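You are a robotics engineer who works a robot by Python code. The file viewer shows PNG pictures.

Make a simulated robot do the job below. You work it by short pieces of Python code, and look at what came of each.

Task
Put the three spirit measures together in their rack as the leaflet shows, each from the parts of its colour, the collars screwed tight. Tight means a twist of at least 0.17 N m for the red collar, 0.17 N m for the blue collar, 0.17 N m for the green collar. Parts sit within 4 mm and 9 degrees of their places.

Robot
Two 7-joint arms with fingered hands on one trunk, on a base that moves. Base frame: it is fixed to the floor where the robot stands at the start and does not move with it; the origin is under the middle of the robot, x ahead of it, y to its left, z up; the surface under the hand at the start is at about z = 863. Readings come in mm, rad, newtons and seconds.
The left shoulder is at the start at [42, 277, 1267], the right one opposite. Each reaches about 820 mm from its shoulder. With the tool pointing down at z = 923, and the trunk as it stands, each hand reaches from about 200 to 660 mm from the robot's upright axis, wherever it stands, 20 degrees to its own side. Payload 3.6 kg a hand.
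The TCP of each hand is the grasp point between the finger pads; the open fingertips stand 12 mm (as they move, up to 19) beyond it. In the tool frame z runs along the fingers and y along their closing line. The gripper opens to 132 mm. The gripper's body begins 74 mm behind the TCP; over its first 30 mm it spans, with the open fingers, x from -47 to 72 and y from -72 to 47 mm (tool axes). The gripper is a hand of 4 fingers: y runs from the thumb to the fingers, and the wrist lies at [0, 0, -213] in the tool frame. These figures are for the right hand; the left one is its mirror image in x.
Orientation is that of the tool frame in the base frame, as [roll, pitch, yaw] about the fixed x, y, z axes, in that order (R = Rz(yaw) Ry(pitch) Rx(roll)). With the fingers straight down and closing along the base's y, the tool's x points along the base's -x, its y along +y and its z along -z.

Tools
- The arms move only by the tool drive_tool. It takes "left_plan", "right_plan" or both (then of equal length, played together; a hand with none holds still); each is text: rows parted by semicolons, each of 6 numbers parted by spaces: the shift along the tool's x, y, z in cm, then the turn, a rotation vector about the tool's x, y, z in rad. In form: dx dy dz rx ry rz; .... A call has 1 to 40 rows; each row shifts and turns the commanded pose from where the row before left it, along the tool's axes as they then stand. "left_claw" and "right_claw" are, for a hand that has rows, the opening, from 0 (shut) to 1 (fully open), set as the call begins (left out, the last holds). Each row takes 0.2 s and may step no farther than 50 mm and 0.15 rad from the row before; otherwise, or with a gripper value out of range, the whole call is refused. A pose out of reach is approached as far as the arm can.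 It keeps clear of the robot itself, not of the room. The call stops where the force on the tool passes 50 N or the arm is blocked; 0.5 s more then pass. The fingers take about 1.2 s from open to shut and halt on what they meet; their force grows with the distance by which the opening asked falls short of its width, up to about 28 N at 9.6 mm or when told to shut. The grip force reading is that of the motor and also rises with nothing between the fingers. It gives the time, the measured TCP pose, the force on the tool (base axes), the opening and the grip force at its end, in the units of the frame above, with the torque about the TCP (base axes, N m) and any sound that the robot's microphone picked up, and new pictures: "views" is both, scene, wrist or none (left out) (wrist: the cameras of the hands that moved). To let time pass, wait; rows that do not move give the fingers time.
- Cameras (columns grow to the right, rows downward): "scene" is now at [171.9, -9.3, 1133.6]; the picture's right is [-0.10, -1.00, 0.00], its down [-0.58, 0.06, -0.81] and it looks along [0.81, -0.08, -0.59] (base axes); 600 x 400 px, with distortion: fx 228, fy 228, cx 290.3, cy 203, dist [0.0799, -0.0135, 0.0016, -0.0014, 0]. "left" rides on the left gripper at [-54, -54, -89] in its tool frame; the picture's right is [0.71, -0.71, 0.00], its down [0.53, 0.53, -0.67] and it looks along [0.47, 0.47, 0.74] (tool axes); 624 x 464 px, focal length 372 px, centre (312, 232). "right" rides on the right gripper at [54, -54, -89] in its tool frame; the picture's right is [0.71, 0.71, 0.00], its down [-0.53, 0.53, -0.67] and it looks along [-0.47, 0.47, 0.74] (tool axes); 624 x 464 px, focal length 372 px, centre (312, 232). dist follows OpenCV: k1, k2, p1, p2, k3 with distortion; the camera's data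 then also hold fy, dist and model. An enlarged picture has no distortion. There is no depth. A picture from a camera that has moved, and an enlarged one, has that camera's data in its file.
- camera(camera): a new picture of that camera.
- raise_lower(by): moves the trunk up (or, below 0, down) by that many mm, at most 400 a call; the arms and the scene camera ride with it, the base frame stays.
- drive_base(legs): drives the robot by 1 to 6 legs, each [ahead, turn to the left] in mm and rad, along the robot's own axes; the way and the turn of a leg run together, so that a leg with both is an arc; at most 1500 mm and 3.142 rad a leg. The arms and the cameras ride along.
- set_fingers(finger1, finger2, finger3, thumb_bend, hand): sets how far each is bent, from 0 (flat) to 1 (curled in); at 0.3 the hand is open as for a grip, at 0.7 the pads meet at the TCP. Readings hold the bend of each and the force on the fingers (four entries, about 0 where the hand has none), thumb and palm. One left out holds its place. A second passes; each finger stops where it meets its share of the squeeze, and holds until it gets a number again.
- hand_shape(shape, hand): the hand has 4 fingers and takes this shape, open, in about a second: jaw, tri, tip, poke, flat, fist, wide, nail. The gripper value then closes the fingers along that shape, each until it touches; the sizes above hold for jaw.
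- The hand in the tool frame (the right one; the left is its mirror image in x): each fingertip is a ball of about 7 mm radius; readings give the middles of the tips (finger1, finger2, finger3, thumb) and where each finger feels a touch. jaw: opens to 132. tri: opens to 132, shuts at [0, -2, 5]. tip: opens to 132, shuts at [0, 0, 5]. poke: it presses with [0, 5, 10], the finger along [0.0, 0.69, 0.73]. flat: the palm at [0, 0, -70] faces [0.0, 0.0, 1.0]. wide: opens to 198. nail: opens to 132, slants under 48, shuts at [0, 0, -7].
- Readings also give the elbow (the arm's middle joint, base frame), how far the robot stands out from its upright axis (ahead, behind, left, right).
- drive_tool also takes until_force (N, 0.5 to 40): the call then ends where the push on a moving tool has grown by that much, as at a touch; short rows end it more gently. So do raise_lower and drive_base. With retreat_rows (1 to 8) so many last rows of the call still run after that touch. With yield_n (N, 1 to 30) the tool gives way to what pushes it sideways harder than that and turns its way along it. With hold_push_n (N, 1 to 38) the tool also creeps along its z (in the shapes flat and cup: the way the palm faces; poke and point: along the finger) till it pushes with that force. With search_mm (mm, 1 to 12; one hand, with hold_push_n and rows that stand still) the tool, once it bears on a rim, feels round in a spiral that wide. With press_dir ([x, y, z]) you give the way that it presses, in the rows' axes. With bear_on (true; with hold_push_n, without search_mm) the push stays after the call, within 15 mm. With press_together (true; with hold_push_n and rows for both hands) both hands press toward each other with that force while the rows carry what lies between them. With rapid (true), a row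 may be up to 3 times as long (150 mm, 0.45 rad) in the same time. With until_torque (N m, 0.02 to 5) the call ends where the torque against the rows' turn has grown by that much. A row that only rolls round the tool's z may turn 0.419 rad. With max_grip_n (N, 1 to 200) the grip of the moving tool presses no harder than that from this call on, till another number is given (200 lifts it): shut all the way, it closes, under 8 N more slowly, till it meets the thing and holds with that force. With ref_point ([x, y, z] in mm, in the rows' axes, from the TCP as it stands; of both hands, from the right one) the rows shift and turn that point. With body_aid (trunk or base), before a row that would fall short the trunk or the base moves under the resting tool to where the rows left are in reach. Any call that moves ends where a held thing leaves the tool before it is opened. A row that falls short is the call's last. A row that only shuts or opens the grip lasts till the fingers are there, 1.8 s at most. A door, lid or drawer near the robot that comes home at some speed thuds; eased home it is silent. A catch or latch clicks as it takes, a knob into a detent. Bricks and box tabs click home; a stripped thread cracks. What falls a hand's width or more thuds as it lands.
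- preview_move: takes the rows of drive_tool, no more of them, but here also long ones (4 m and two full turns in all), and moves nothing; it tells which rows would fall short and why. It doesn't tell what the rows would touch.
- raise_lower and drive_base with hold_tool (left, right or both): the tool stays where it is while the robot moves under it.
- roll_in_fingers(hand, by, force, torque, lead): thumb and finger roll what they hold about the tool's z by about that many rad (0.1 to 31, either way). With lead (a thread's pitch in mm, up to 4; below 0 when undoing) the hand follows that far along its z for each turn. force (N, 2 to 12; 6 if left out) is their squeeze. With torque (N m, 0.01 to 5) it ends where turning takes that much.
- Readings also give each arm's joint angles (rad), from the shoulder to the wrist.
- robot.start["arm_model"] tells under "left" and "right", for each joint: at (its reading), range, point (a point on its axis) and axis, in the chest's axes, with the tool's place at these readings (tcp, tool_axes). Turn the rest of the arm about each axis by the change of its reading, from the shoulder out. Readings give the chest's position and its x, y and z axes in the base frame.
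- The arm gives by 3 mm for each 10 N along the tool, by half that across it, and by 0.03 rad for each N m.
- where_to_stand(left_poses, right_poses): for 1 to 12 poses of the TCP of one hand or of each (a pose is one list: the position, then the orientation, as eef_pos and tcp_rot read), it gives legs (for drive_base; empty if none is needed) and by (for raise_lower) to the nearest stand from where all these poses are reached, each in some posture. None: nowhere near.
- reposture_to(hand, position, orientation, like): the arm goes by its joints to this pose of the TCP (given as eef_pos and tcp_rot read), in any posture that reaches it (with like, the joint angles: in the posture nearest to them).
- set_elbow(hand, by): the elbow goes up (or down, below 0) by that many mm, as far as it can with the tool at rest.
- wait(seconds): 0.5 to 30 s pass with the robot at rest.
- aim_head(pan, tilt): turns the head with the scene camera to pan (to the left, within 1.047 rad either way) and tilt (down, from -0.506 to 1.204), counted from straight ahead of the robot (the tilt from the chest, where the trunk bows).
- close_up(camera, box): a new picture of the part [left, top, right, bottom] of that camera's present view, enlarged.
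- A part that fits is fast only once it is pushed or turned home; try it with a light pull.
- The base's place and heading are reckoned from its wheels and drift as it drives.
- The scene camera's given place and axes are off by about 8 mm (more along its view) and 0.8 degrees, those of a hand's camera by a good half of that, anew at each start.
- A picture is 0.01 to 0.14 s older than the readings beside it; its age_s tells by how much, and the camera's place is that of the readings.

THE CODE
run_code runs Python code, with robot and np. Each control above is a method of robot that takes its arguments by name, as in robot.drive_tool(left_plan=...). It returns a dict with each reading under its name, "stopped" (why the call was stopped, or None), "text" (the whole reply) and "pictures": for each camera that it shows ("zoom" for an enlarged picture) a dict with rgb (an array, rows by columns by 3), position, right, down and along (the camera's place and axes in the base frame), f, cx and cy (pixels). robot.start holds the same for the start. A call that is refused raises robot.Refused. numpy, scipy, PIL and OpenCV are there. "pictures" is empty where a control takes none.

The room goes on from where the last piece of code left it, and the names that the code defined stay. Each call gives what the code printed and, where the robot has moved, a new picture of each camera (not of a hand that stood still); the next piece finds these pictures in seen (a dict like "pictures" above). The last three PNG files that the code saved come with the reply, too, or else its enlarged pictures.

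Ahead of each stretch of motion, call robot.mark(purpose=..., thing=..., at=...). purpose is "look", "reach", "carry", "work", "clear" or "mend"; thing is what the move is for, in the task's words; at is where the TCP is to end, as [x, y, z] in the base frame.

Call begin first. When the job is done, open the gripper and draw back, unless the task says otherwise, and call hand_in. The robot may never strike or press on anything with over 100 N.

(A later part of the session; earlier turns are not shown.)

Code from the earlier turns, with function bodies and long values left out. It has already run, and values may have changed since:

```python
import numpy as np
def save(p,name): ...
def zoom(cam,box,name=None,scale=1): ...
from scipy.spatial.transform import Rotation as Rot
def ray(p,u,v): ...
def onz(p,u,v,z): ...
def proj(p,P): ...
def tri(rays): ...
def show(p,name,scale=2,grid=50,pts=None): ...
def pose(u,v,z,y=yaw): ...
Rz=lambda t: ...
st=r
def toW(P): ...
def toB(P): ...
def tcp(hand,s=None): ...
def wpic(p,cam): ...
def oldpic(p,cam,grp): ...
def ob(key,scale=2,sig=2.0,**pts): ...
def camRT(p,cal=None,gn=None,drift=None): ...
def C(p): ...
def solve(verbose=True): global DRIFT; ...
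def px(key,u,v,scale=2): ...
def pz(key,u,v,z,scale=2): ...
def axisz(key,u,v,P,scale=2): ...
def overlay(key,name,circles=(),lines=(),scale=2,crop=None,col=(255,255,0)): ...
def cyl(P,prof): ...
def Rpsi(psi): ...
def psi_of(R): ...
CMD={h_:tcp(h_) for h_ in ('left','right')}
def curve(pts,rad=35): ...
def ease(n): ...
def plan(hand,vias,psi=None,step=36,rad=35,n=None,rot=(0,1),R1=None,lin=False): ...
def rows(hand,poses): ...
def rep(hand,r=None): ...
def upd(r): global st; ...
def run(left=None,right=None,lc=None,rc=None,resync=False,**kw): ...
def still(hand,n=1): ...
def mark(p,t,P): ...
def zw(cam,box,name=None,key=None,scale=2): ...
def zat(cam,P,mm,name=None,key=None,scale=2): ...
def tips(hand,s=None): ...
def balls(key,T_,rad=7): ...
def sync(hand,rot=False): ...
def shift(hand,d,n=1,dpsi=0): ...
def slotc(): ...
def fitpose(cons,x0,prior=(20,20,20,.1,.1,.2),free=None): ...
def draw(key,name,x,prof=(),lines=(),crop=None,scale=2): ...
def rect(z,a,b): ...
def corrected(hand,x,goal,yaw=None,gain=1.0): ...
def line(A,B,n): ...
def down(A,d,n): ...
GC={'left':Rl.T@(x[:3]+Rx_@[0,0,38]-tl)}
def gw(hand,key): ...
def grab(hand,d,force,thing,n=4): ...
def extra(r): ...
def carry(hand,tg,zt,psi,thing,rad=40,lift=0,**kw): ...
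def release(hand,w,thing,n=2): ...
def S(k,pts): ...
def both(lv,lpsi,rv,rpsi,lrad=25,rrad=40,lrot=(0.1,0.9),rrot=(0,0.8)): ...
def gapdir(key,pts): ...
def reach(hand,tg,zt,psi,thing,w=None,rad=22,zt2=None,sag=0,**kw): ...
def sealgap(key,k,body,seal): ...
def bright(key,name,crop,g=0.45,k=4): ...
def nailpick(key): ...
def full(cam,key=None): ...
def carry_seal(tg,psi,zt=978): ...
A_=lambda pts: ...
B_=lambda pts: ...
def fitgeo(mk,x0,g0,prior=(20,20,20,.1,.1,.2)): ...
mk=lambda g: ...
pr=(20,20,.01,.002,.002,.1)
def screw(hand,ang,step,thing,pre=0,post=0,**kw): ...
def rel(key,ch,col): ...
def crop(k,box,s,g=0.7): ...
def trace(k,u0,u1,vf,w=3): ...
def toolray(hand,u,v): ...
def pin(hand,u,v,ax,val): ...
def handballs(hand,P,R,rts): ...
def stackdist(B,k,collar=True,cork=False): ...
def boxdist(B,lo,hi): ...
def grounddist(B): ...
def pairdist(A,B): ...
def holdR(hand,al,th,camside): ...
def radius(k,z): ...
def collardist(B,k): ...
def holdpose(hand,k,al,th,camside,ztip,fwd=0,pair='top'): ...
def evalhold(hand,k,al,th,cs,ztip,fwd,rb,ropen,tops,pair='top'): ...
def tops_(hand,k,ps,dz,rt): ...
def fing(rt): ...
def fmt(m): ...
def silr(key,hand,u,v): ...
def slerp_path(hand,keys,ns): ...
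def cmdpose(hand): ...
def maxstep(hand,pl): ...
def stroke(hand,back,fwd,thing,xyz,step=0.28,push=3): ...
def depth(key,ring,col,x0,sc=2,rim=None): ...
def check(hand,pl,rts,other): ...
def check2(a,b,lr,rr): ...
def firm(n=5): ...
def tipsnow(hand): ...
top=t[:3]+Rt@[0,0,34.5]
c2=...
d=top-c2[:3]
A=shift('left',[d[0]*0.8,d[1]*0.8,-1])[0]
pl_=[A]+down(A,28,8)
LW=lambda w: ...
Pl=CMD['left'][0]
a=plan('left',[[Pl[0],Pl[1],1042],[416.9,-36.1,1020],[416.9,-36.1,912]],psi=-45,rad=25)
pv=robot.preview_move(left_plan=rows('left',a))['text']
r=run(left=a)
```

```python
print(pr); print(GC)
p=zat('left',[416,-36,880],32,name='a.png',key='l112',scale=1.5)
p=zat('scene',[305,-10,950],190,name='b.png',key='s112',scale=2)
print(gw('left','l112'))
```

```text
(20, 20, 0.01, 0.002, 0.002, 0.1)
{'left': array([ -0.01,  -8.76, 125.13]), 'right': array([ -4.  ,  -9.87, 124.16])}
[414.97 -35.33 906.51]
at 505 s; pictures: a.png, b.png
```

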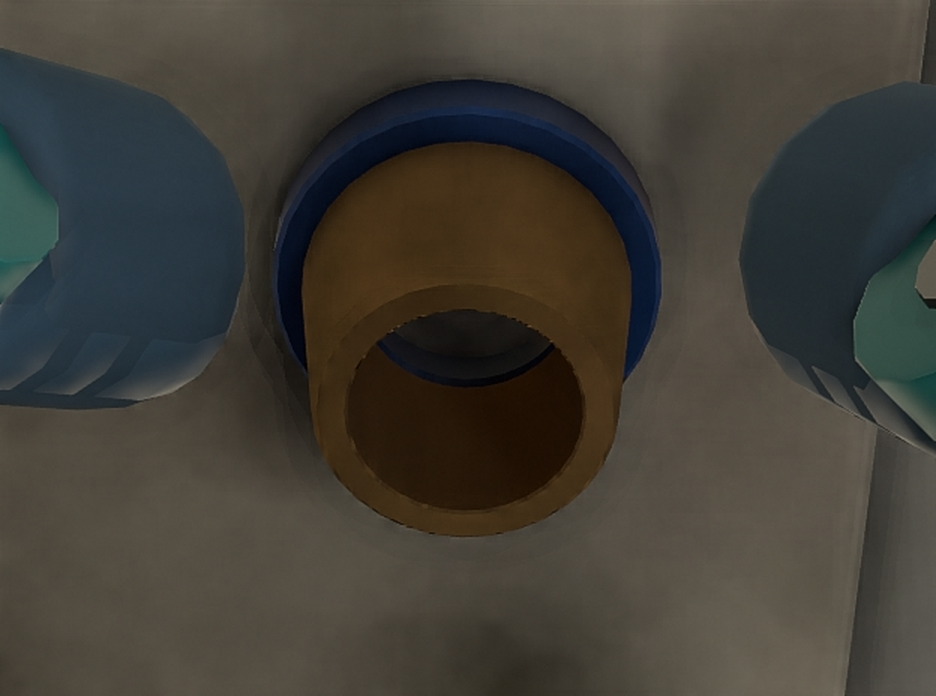

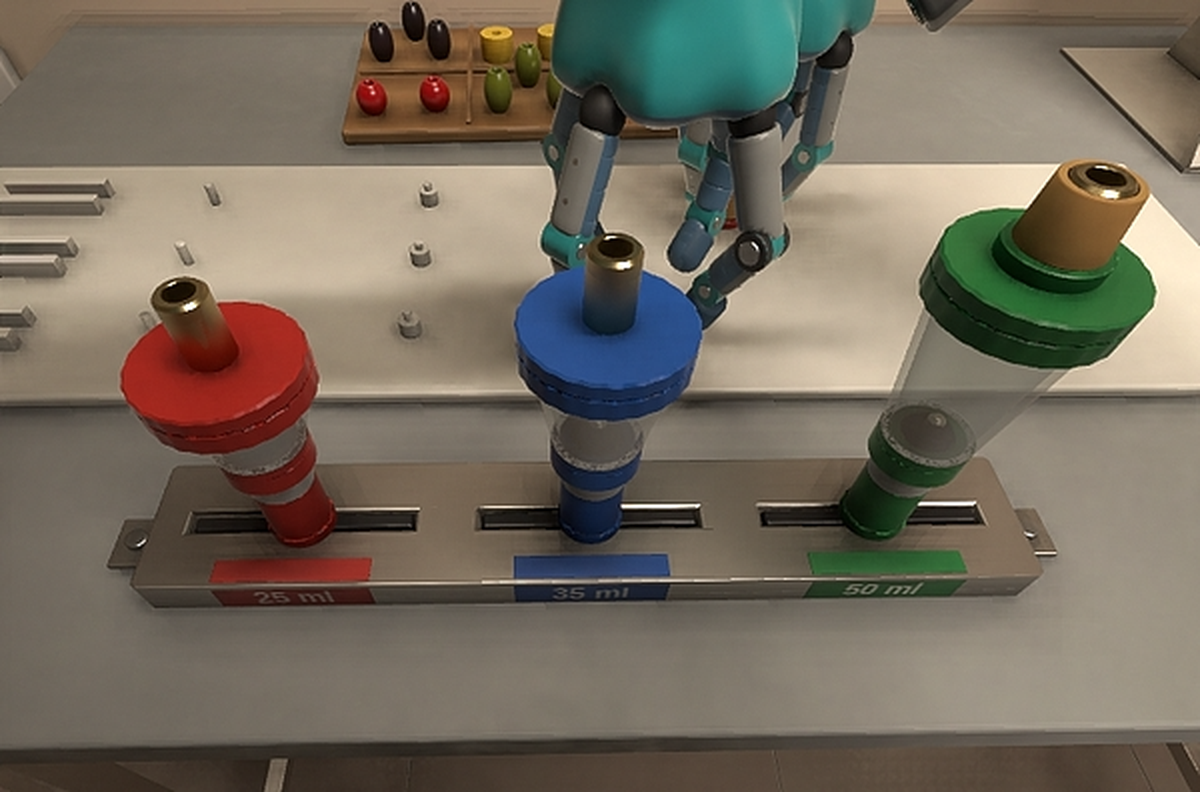

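```python
cons=[('l112','c',(21,7.5),S(1.5,[(347,412),(586,412),(466,310),(466,510)])),
('l112','c',(21,9.8),S(1.5,[(466,284),(466,537)])),
('l112','c',(3.5,14),S(1.5,[(275,275),(662,278),(468,105)]))]
x=fitpose(cons,[416,-36,866.4,0,0,0],pr)
print(x[:3]-gw('left','l112'))
x=fitpose(cons[:2],[416,-36,866.4,0,0,0],pr)
print(x[:3]-gw('left','l112'))
draw('l112','a.png',x,[(0,14),(3.5,14),(21,7.5),(21,9.8)],scale=1.5)
print(tipsnow('left') if True else '')
print(cmdpose('left'),cmdpose('right'))
```

```text
pose [416.08 -35.31 866.4 ] deg [ 0.04 -0.    0.37] res mm [ 0.44  0.44  0.43  0.06 -0.02  0.04 -0.02 -0.02 -0.38]
[  1.11   0.03 -40.11]
pose [416.09 -35.42 866.4 ] deg [ 0.01 -0.   -0.33] res mm [ 0.44  0.44  0.34  0.15 -0.12  0.12]
[  1.11  -0.08 -40.11]
[[-27.   0.   5.]
 [  1.  28.   5.]
 [ 29.   0.   5.]
 [  0. -29.   5.]]
[416.77 -35.94 912.05] [ 536.05 -100.57  886.77]
at 505 s; pictures: scene, a.png
```

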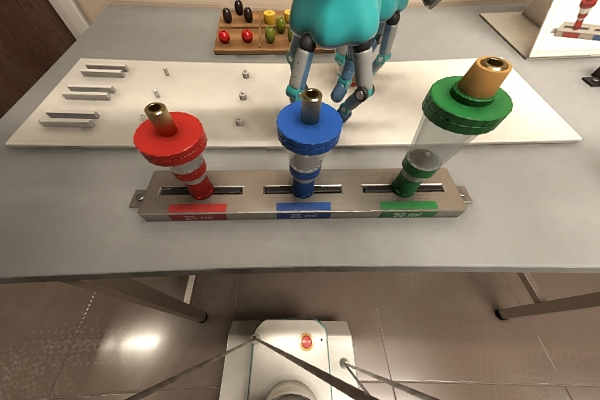

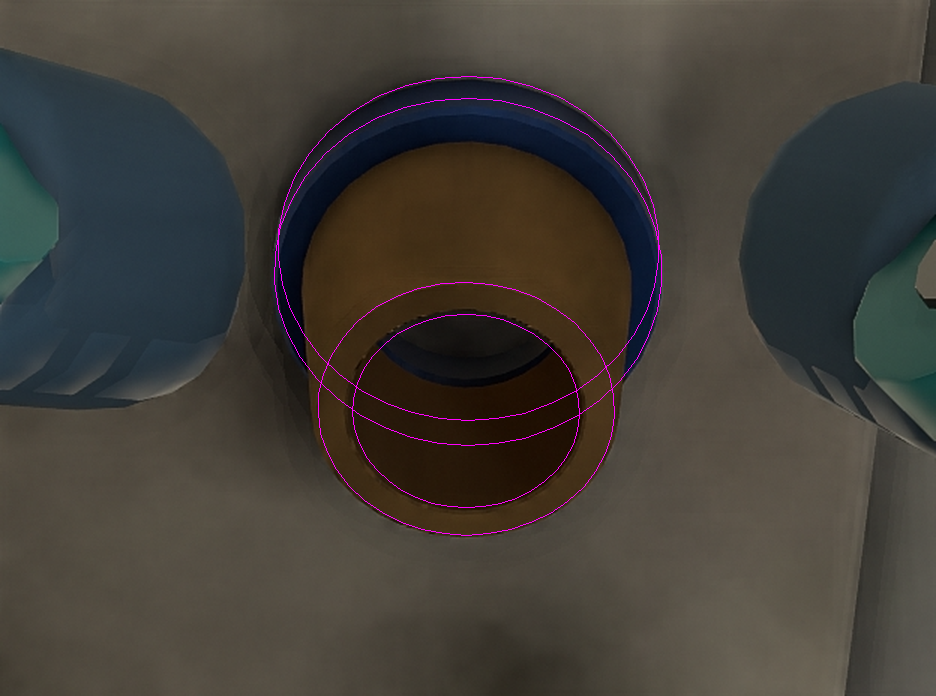

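```python
A=shift('left',[1.0,0,-25.8],3)
mark('reach','blue cork',A[-1][0])
r=run(left=A,max_grip_n=14)
r=run(left=still('left',6),lc=0,max_grip_n=14)
for i in range(3):
    if r['left_gripper_force']>10: break
    r=run(left=still('left',2),lc=0,max_grip_n=14)
print(r['left_fingertips'])
p=zat('left',[416,-36,880],32,name='a.png',key='l113',scale=1.5)
```

```text
left t=505.8 tcp [416.63 -38.76 885.7 ] psi -45.1 tilt [-0.27 -0.1 ] err [-1.27 -2.66 -0.5 ] F [0.12 0.26 0.2 ] Tq [-0.02, 0.0, 0.02] w 44.4 g 0.1 ff [0.0, 0.1, 0.0, 0.0, 0.0, 0.0] q7 -0.941
left t=508.7 tcp [416.82 -38.69 885.7 ] psi -45.0 tilt [-0.23 -0.06] err [-1.08 -2.59 -0.5 ] F [ 0.29  0.64 -1.2 ] Tq [0.0, -0.01, -0.05] w 19.4 g 14.1 ff [12.2, 11.9, 12.4, 0.0, 11.8, 0.0] q7 -0.941
[[-14.8, 0.3, 4.2], [0.2, 15.1, 3.9], [14.2, 0.0, 3.4], [0.1, -13.4, 4.8]]
at 509 s; pictures: scene, left, a.png
```

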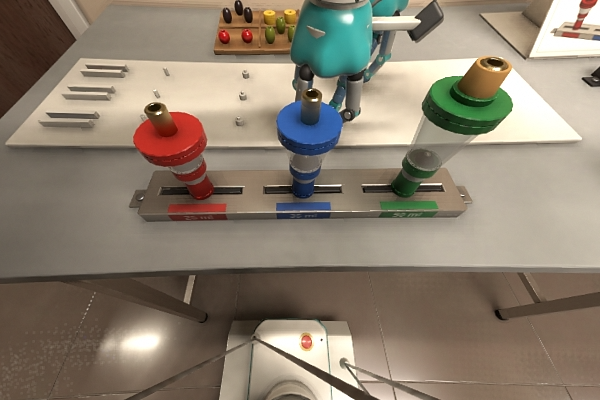

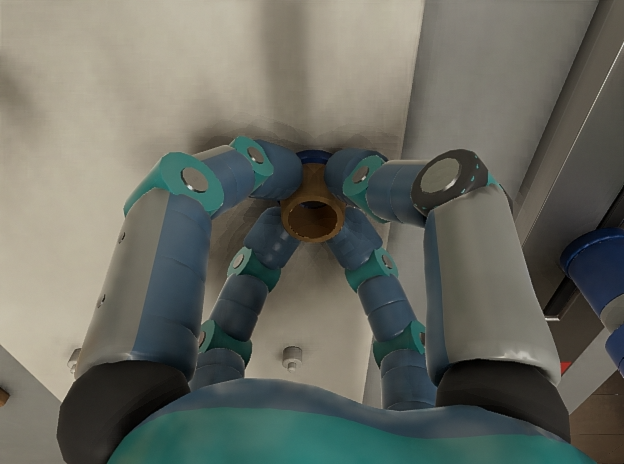

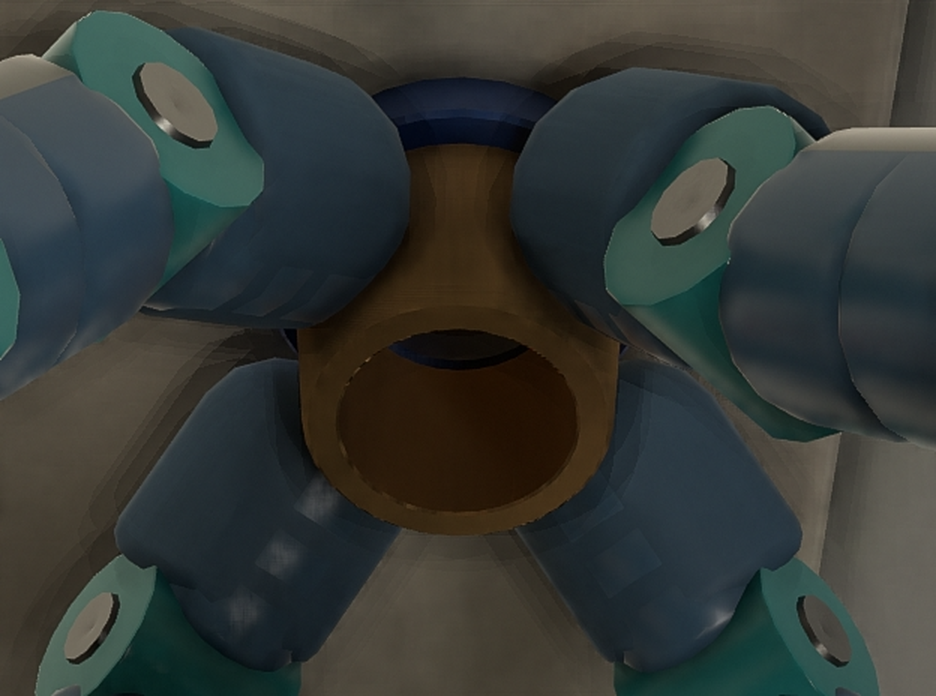

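```python
sync('left'); sync('right')
P0=CMD['left'][0]; tg=np.array([304.6,-9.3,1019])
pl_=plan('left',[[P0[0],P0[1],1035],[tg[0],tg[1],1035],tg],rad=40)
print(len(pl_)); 
for P,R in pl_: print(P)
check2(pl_,[CMD['right']]*len(pl_),[15]*4,[15]*4)
print(robot.preview_move(left_plan=rows('left',pl_))['text'][:600])
```

```text
10
[416.82 -38.69 896.56]
[416.82 -38.69 918.29]
[416.82 -38.69 950.88]
[416.82 -38.69 983.46]
[ 413.17  -37.74 1015.55]
[ 388.93  -31.39 1034.  ]
[ 357.47  -23.15 1035.  ]
[ 325.95  -14.89 1034.46]
[ 305.78   -9.61 1029.51]
[ 304.6   -9.3 1019. ]
hands 32(f0_0) Lground 18(f0_2) Rground 8(f0_2) LR 89(f2_1) LB 16(f0_2) LG 60(f3_0) RR 234(f1_0) RB 171(palm) RG 152(palm)
every row is in reach
left fingertips at the last pose, as now bent (base frame): [[553.0, 3.0, 1016.0], [561.0, 23.0, 1016.0], [541.0, 30.0, 1016.0], [534.0, 11.0, 1016.0]]
at 509 s; pictures: scene
```

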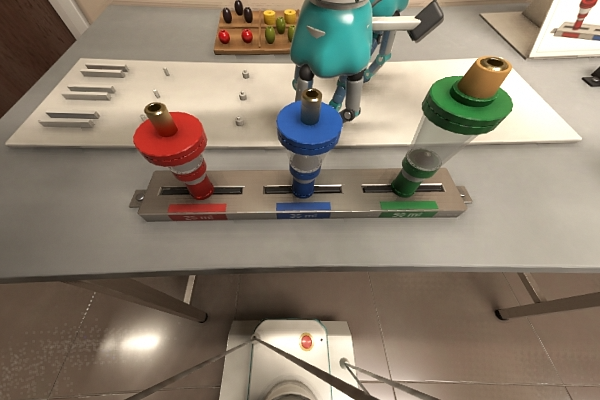

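```python
print([k for k in st.keys()])
eR=toW(st['right_elbow']); eL=toW(st['left_elbow']); print(eR,eL)
PR,RR=tcp('right'); wR=PR+RR@np.array([0,0,-213.])
def segd(p,a,b):
    t=np.clip((p-a)@(b-a)/((b-a)@(b-a)),0,1); return np.linalg.norm(p-a-t*(b-a))
for P,R in pl_:
    cam=P+R@np.array([-54,-54,-89.]); w=P+R@np.array([0,0,-213.])
    print(P,round(segd(cam,wR,eR)),round(segd(cam,wR,PR)),round(segd(w,wR,eR)))
```

```text
['stopped', 'text', 'time_s', 'left_eef_pos', 'left_tcp_rot', 'left_ft_force', 'left_mean force', 'left_wrist_torque', 'left_width', 'left_gripper_force', 'left_shape', 'left_bend', 'left_finger forces', 'left_fingertips', 'left_touch', 'left_joint angles', 'left_elbow', 'right_eef_pos', 'right_tcp_rot', 'right_ft_force', 'right_mean force', 'right_wrist_torque', 'right_width', 'right_gripper_force', 'right_shape', 'right_bend', 'right_finger forces', 'right_fingertips', 'right_touch', 'right_joint angles', 'right_elbow', "left joints allow a turn about the tool's z of", 'trunk travel left (down, up)', 'robot x, y, heading', 'stands out', 'chest position', 'chest axes', 'head pan, tilt', 'pictures']
[ 337.39 -306.16 1162.1 ] [ 347.3   216.31 1219.6 ]
[416.82 -38.69 896.56] 151 119 128
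[416.82 -38.69 918.29] 133 119 130
[416.82 -38.69 950.88] 108 119 140
[416.82 -38.69 983.46] 88 119 155
[ 413.17  -37.74 1015.55] 80 122 177
[ 388.93  -31.39 1034.  ] 101 148 203
[ 357.47  -23.15 1035.  ] 129 179 224
[ 325.95  -14.89 1034.46] 157 210 246
[ 305.78   -9.61 1029.51] 176 230 258
[ 304.6   -9.3 1019. ] 178 231 254
at 509 s; pictures: none, as the robot has not moved
```

```python
pl_=plan('left',[[P0[0],P0[1],915],[402,-12,1036],[tg[0],tg[1],1036],tg],rad=40)
print(min(round(segd(P+R@np.array([-54,-54,-89.]),wR,eR)) for P,R in pl_))
check2(pl_,[CMD['right']]*len(pl_),[15]*4,[15]*4)
pv=robot.preview_move(left_plan=rows('left',pl_))['text']; assert 'every row is in reach' in pv,pv
mark('carry','blue cork',tg)
r=run(left=pl_)
p=zat('left',[304.6,-9.3,990],40,name='a.png',key='l114',scale=1.5)
p=zat('scene',[304.6,-9.3,992],45,name='b.png',key='s114',scale=1.5)
```

```text
101
hands 33(palm) Lground 19(f0_2) Rground 8(f0_2) LR 89(f2_1) LB 16(f0_2) LG 61(palm) RR 234(f1_0) RB 171(palm) RG 152(palm)
left t=511.0 tcp [ 305.05   -6.17 1020.  ] psi -45.0 tilt [-0.19 -0.02] err [0.45 3.13 1.  ] F [-0.24  0.34  0.4 ] Tq [0.01, -0.02, 0.01] w 19.4 g 14.2 ff [12.1, 11.8, 12.1, 0.1, 11.6, 0.0] q7 -0.515
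at 511 s; pictures: scene, left, a.png, b.png
```

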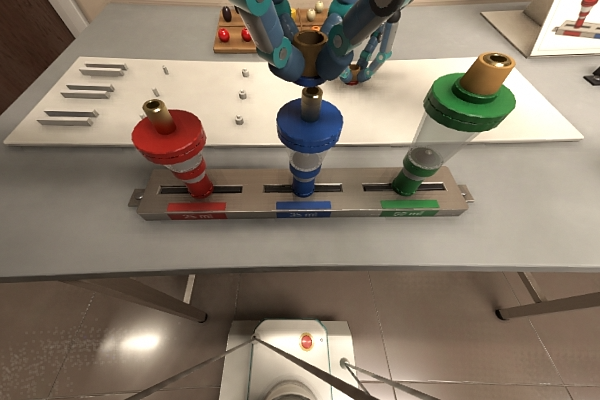

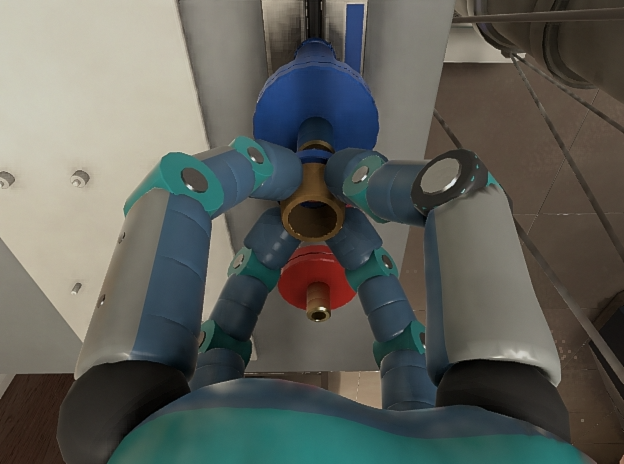

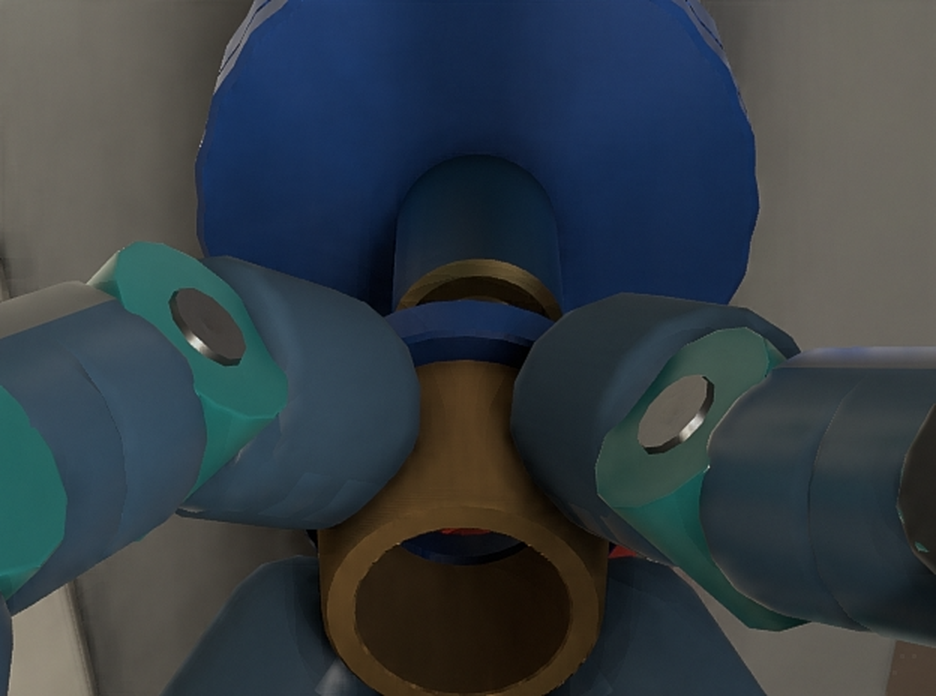

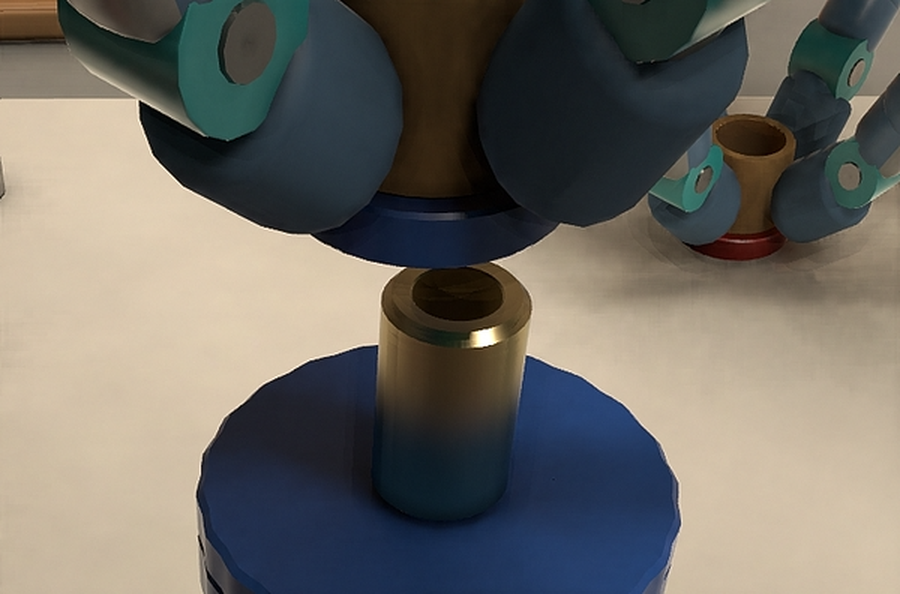

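```python
p=zat('scene',[304.6,-8,1001],56,name='b.png',key='s114',scale=2)
p=zat('left',[304.6,-8,1000],44,name='a.png',key='l114',scale=2)
```

```text
at 511 s; pictures: b.png, a.png
```

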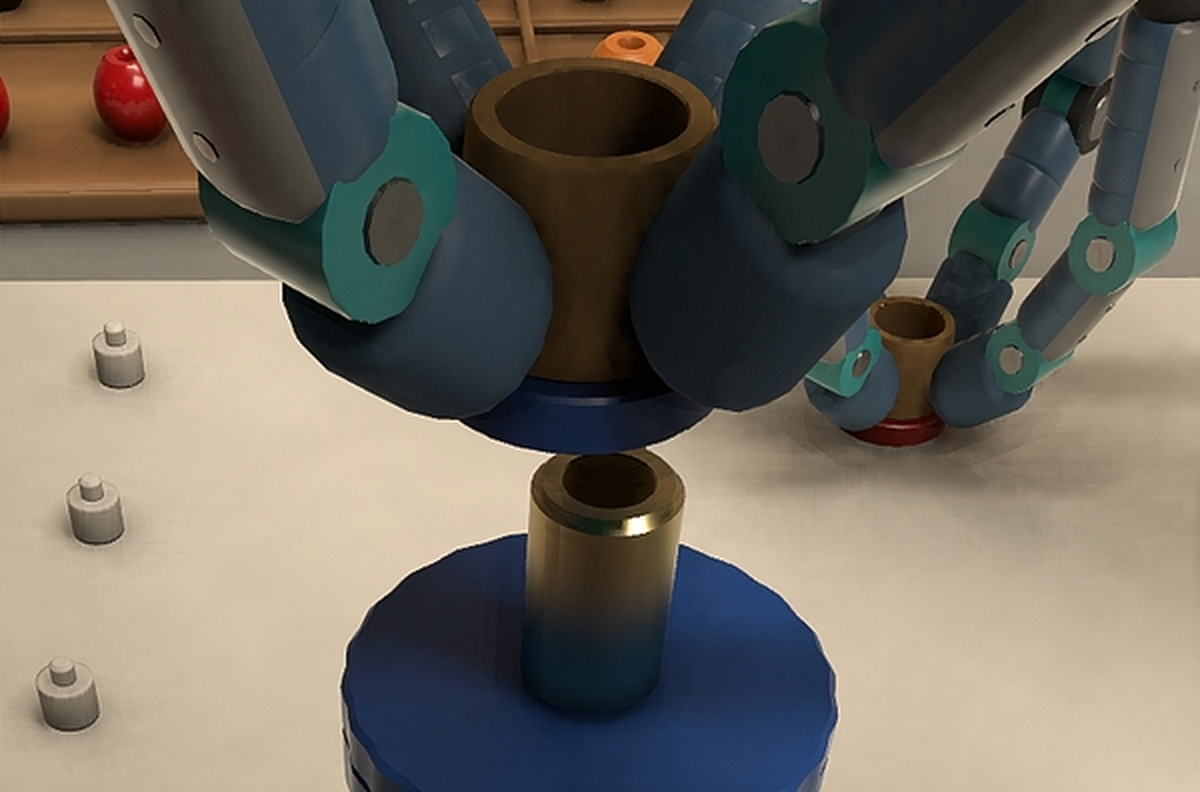

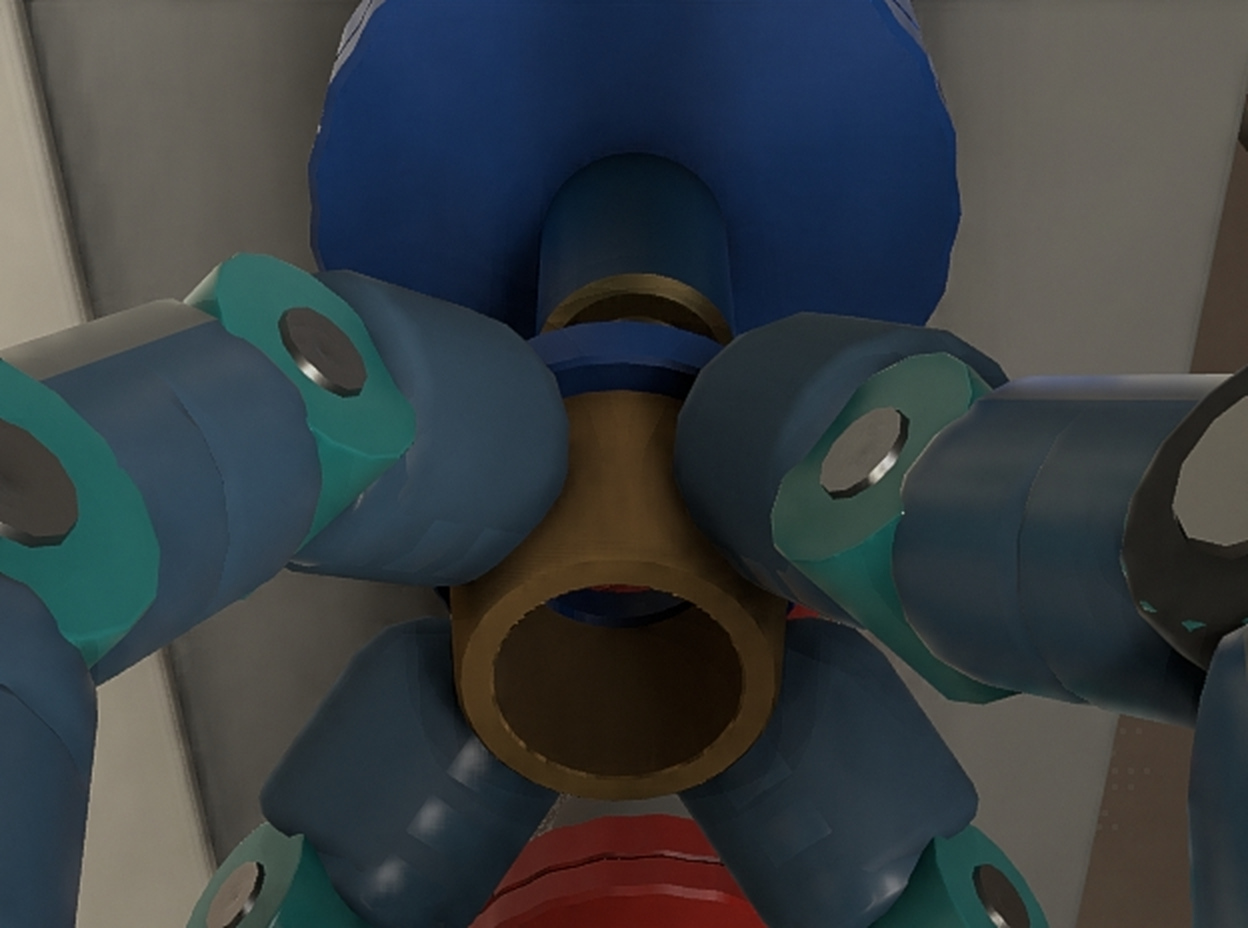

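```python
pq=(20,20,20,.03,.03,.1)
ck=[('l114','c',(21,7.9),[(494,680),(742,680),(618,586),(618,775)]),
('l114','c',(21,9.9),[(618,560),(618,800),(462,680),(776,680)]),
('l114','c',(0,14),[(625,321),(560,329),(700,334)]),
('s114','c',(21,7.9),[(496,111),(690,114),(592,68),(592,156)]),
('s114','c',(0,14),[(585,454),(500,440),(670,436)])]
xc=fitpose(ck,[305,-6,1000.5,0,0,0],pq)
tb=[('l114','c',(12,26.2),[(310,190),(960,190),(330,80),(943,90)]),
('l114','c',(13,7.15),[(634,153)]),
('l114','c',(33.5,7.15),[(636,273),(570,300),(705,300)]),
('s114','c',(33.5,7.15),[(530,495),(685,495),(606,538)]),
('s114','c',(13,7.15),[(590,714)]),
('s114','c',(12,26.2),[(342,690),(837,700),(440,556),(745,570)])]
xt=fitpose(tb,[304.6,-9.3,957,0,0,0],pq)
Rt=Rot.from_rotvec([xt[3],xt[4],0]).as_matrix(); top=xt[:3]+Rt@[0,0,34.5]
print('tube top',top,'cork bottom',xc[:3],'d',top-xc[:3])
draw('l114','a.png',xc,[(0,14),(21,7.9),(21,9.9)],scale=1.5)
draw('s114','b.png',xt,[(12,26.2),(13,7.15),(33.5,7.15),(34.5,6.2)],scale=1.5)
```

```text
pose [ 305.06   -6.55 1001.95] deg [-0.89  0.72  0.26] res mm [-0.34 -0.02  0.41 -0.67  0.34 -0.46 -0.38  0.08 -0.04 -0.1   0.05  0.51 -0.61  0.02 -0.04 -0.37 -0.28 -0.79]
pose [304.19  -9.94 957.34] deg [ 0.54 -0.79  0.74] res mm [-0.    0.57  0.71  0.92  0.41  0.63  0.35  0.22  1.1  -0.27 -0.15 -0.4   0.81 -0.15  0.45  0.29]
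tube top [303.72 -10.27 991.83] cork bottom [ 305.06   -6.55 1001.95] d [ -1.34  -3.72 -10.12]
at 511 s; pictures: a.png, b.png
```

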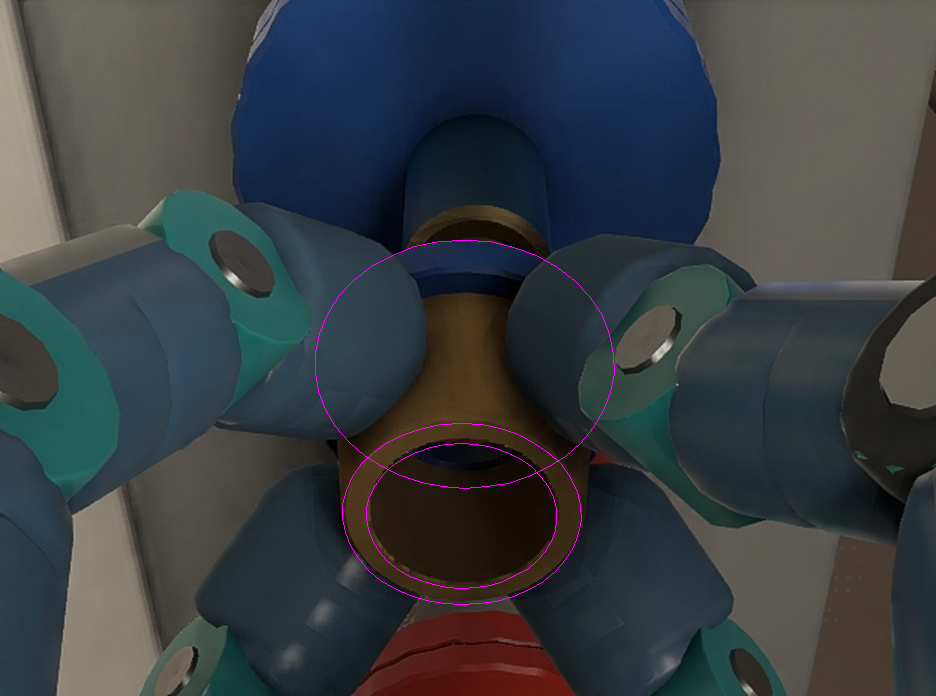

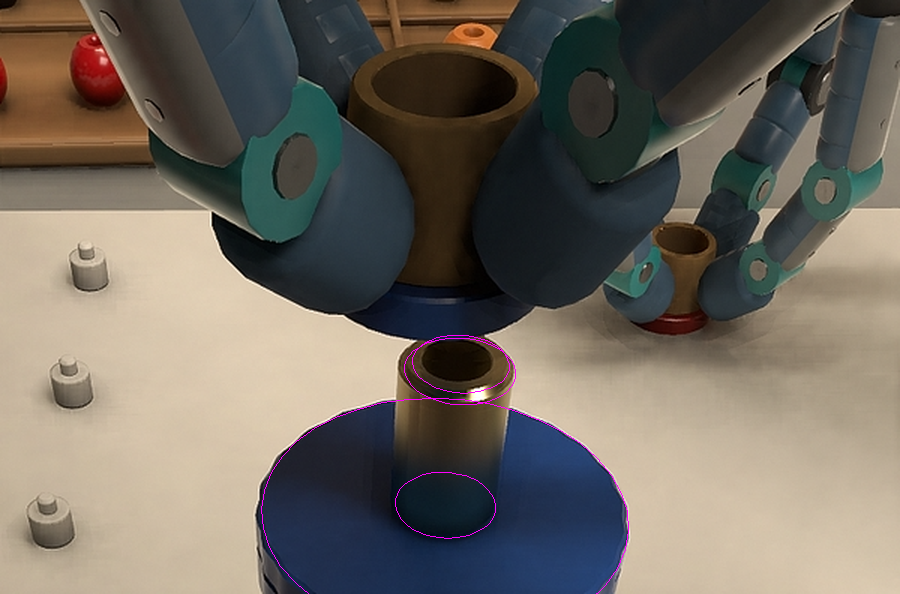

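```python
for key in ('l114','s114'):
    a=fitpose([c for c in ck if c[0]==key],[305,-6,1000.7,0,0,0],(20,20,1.5,.01,.01,.1))
    b=fitpose([c for c in tb if c[0]==key],[304.6,-9.3,957,0,0,0],(20,20,1.5,.01,.01,.1))
    Rt=Rot.from_rotvec([b[3],b[4],0]).as_matrix(); top=b[:3]+Rt@[0,0,34.5]
    print(key,'d',top-a[:3])
print(cmdpose('left'),CMD['left'][0],tcp('left')[0])
```

```text
pose [ 305.11   -5.44 1000.17] deg [-0.34  0.1  -0.09] res mm [-0.03 -0.12 -0.04 -0.15 -0.1   0.06 -0.01  0.04  0.   -0.03  0.11]
pose [303.86 -11.3  958.75] deg [ 0.19 -0.04  0.27] res mm [-0.14 -0.05  0.26  0.13 -0.24  0.19 -0.11 -0.05]
l114 d [-1.27 -5.97 -6.92]
pose [ 307.56   -5.89 1001.03] deg [-0.01  0.13  0.09] res mm [ 0.07  0.11 -0.07 -0.05  0.08  0.   -0.12]
pose [302.88  -9.44 958.56] deg [ 0.   -0.77 -0.1 ] res mm [ 0.31  0.35  0.2  -0.27  0.06  0.01  0.03  0.03]
s114 d [-5.15 -3.55 -7.97]
[ 305.48   -7.06 1020.08] [ 304.6   -9.3 1019. ] [ 305.05   -6.17 1020.  ]
at 511 s; pictures: scene
```

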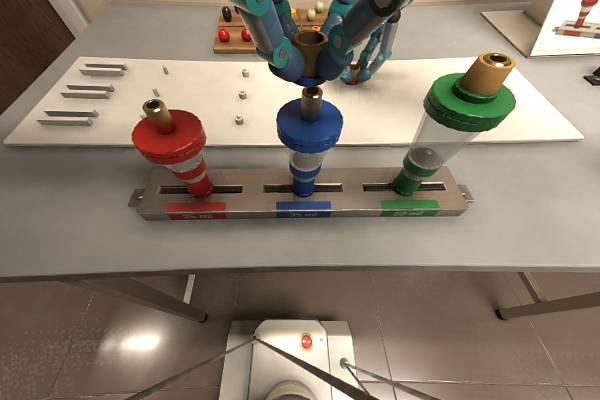

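```python
A=shift('left',[-1.3,-3.6,-6.0],2)
mark('carry','blue cork',A[-1][0])
r=run(left=A)
p=zat('scene',[304.6,-8,1001],56,name='b.png',key='s115',scale=2)
p=zat('left',[304.6,-8,998],44,name='a.png',key='l115',scale=2)
```

```text
left t=511.9 tcp [ 303.23  -11.24 1013.6 ] psi -45.1 tilt [-0.23 -0.06] err [-0.07  1.66  0.6 ] F [-0.93  0.18  0.2 ] Tq [0.0, -0.05, 0.0] w 19.4 g 14.2 ff [12.1, 11.8, 12.2, 0.1, 11.7, 0.0] q7 -0.508
at 512 s; pictures: scene, left, b.png, a.png
```

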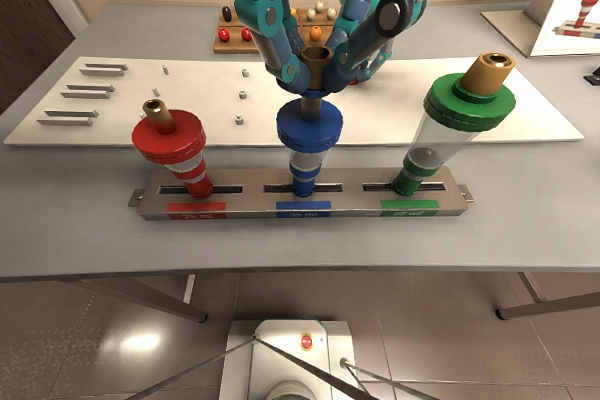

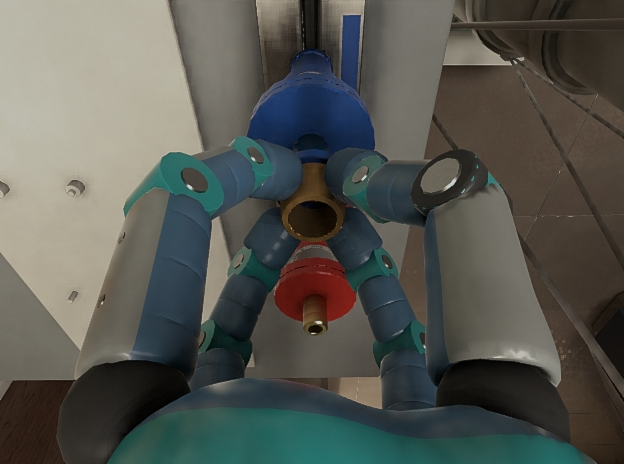

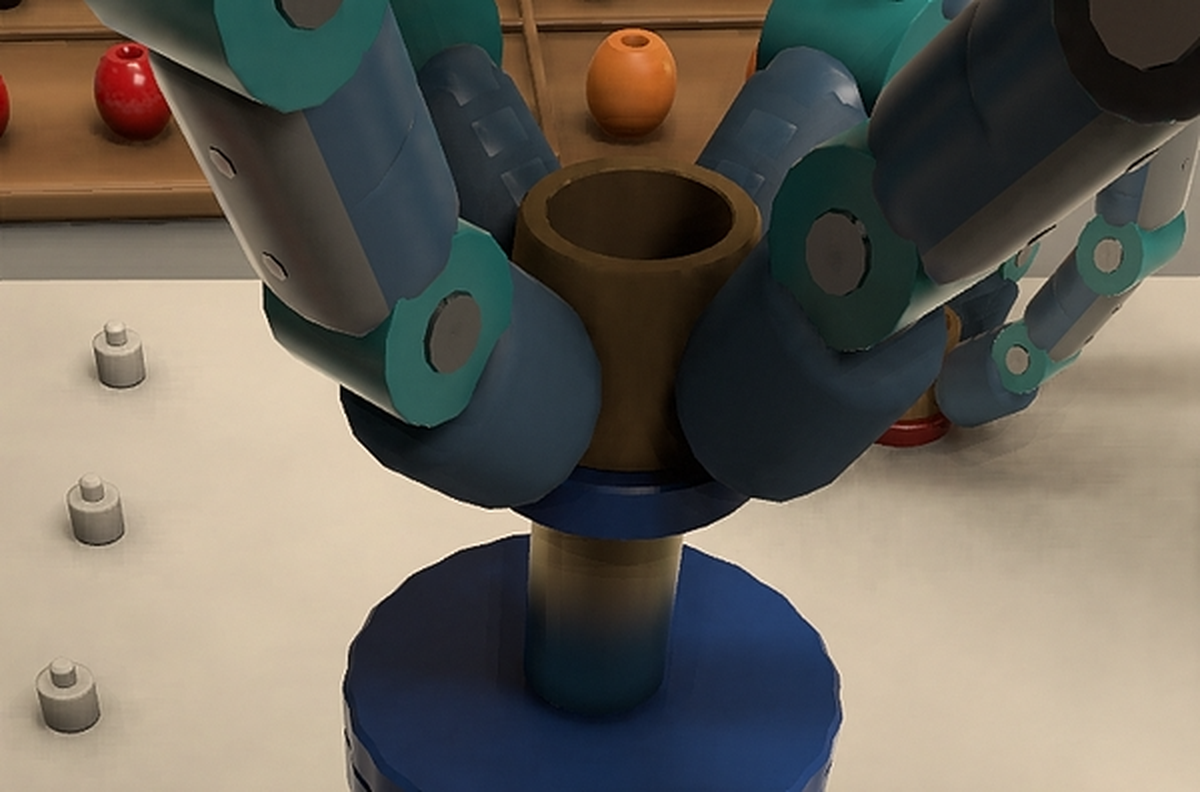

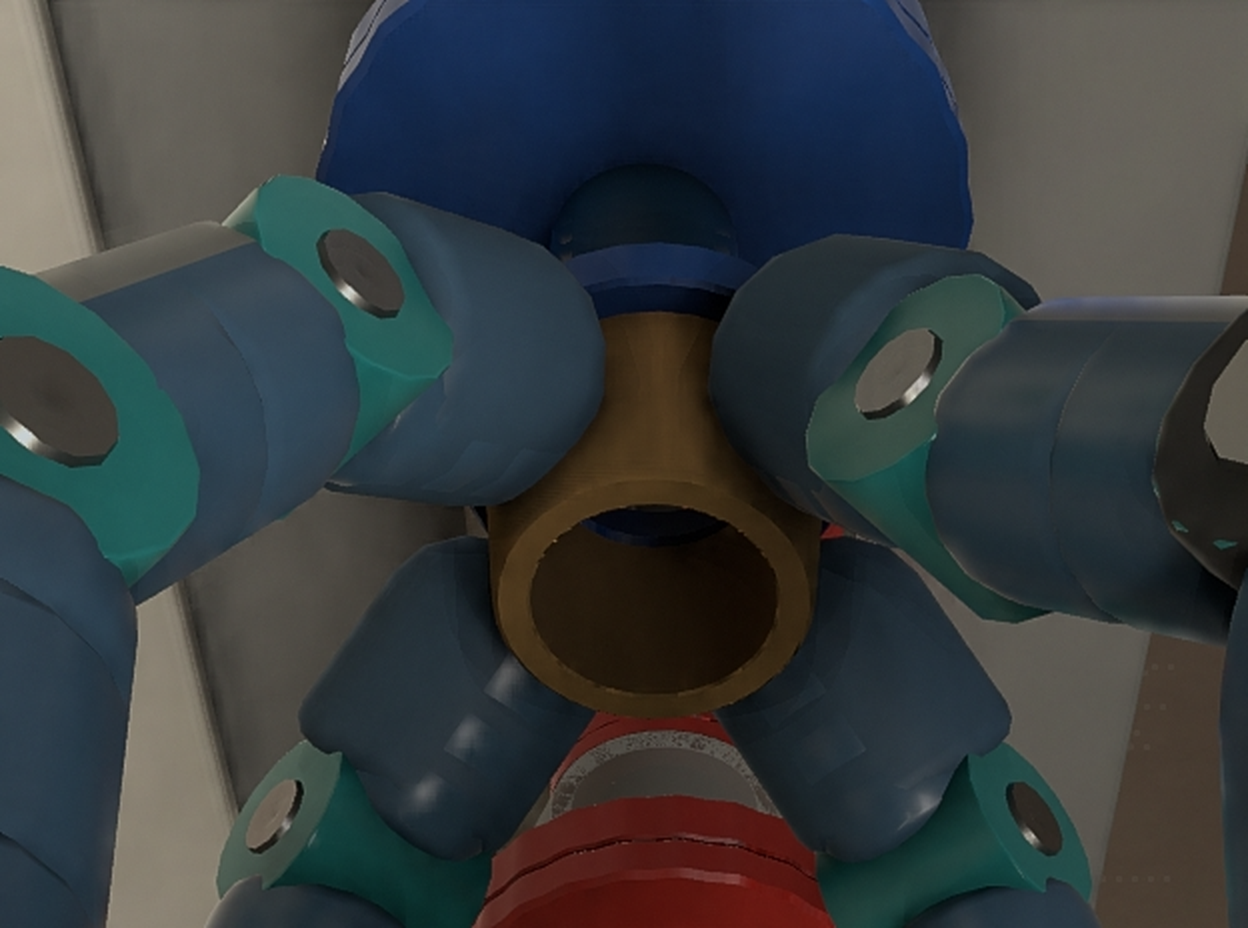

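```python
ck=[('l115','c',(21,7.9),[(530,599),(778,599),(654,505),(654,694)]),
('l115','c',(21,9.9),[(654,479),(654,718),(497,599),(812,599)]),
('l115','c',(0,14),[(661,243),(596,251),(736,256)]),
('s115','c',(21,7.9),[(546,212),(735,215),(640,168),(640,259)]),
('s115','c',(0,14),[(628,539),(545,526),(715,520)])]
tb=[('l115','c',(12,26.2),[(318,185),(971,215),(340,80),(950,90)]),
('l115','c',(13,7.15),[(645,164)]),
('s115','c',(13,7.15),[(593,716)]),
('s115','c',(12,26.2),[(344,690),(842,705),(440,557),(745,570)])]
for key in ('l115','s115'):
    a=fitpose([c for c in ck if c[0]==key],[303,-11,994,0,0,0],(20,20,1.5,.01,.01,.1))
    b=fitpose([c for c in tb if c[0]==key],[304.6,-9.3,957,0,0,0],(20,20,1.5,.01,.01,.1))
    Rt=Rot.from_rotvec([b[3],b[4],0]).as_matrix(); top=b[:3]+Rt@[0,0,34.5]
    print(key,'d',top-a[:3])
```

```text
pose [302.47  -9.19 993.79] deg [-0.19  0.1  -0.41] res mm [-0.   -0.06 -0.03 -0.14 -0.08  0.    0.1   0.11 -0.03 -0.07  0.08]
pose [303.36 -10.97 958.96] deg [-0.05  0.05  0.03] res mm [-0.22 -0.13  0.32  0.22 -0.25]
l115 d [ 0.91 -1.75 -0.33]
pose [305.56 -10.12 994.11] deg [ 0.01  0.16 -0.18] res mm [ 0.07  0.15 -0.1  -0.06  0.    0.08 -0.13]
pose [302.74  -9.41 958.69] deg [ 0.2  -0.16 -0.11] res mm [ 0.03  0.02  0.07  0.09 -0.03]
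s115 d [-2.91  0.59 -0.92]
at 512 s; pictures: none, as the robot has not moved
```

```python
print(cmdpose('left'),tcp('left')[0])
A=shift('left',[0.8,0.9,0])[0]
mark('work','blue cork',tcp('left')[0]+[0.8,0.9,-24])
r=run(left=[A]+down(A,27,8),until_force=5)
print(r['text'][:300]); print([ (k,v) for k,v in r.items() if 'sound' in k or 'hear' in k])
p=zat('scene',[304.6,-8,985],56,name='b.png',key='s116',scale=2)
```

```text
[ 304.44  -10.66 1014.08] [ 303.23  -11.24 1013.6 ]
  > heard: snap
left t=514.5 tcp [305.15 -10.09 988.8 ] psi -45.0 tilt [-0.15 -0.15] err [1.05 1.91 2.8 ] F [-0.28 -0.11  2.6 ] Tq [0.01, -0.03, -0.03] w 19.8 g 14.7 ff [12.9, 12.0, 12.9, 0.0, 12.1, 0.1] q7 -0.497
STOPPED: stopped in row 9 (left hand): the force on the tool changed by as much as was asked; the commanded pose now lies on the row's line, as far along as the tool got
time_s: 514.5
left_eef_pos: [545.4, 13.9, 988.8]
left_tcp_rot: [-3.138, 0.0, 1.995]
left_ft_force: [-0.3, 0.0, 2.6]
left_wrist_torque: [0.01, -0.03, -0.03]
left_width: 19.8
left_gripper_force: 14.7
left_shape: wide
left_bend: [0.66, 0.66, 0.66, 0.64]
left_finger forces: [12.9, 12.0, 12.9, 0.0, 12.1,
[('heard', 'snap')]
at 515 s; pictures: scene, left, b.png
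```

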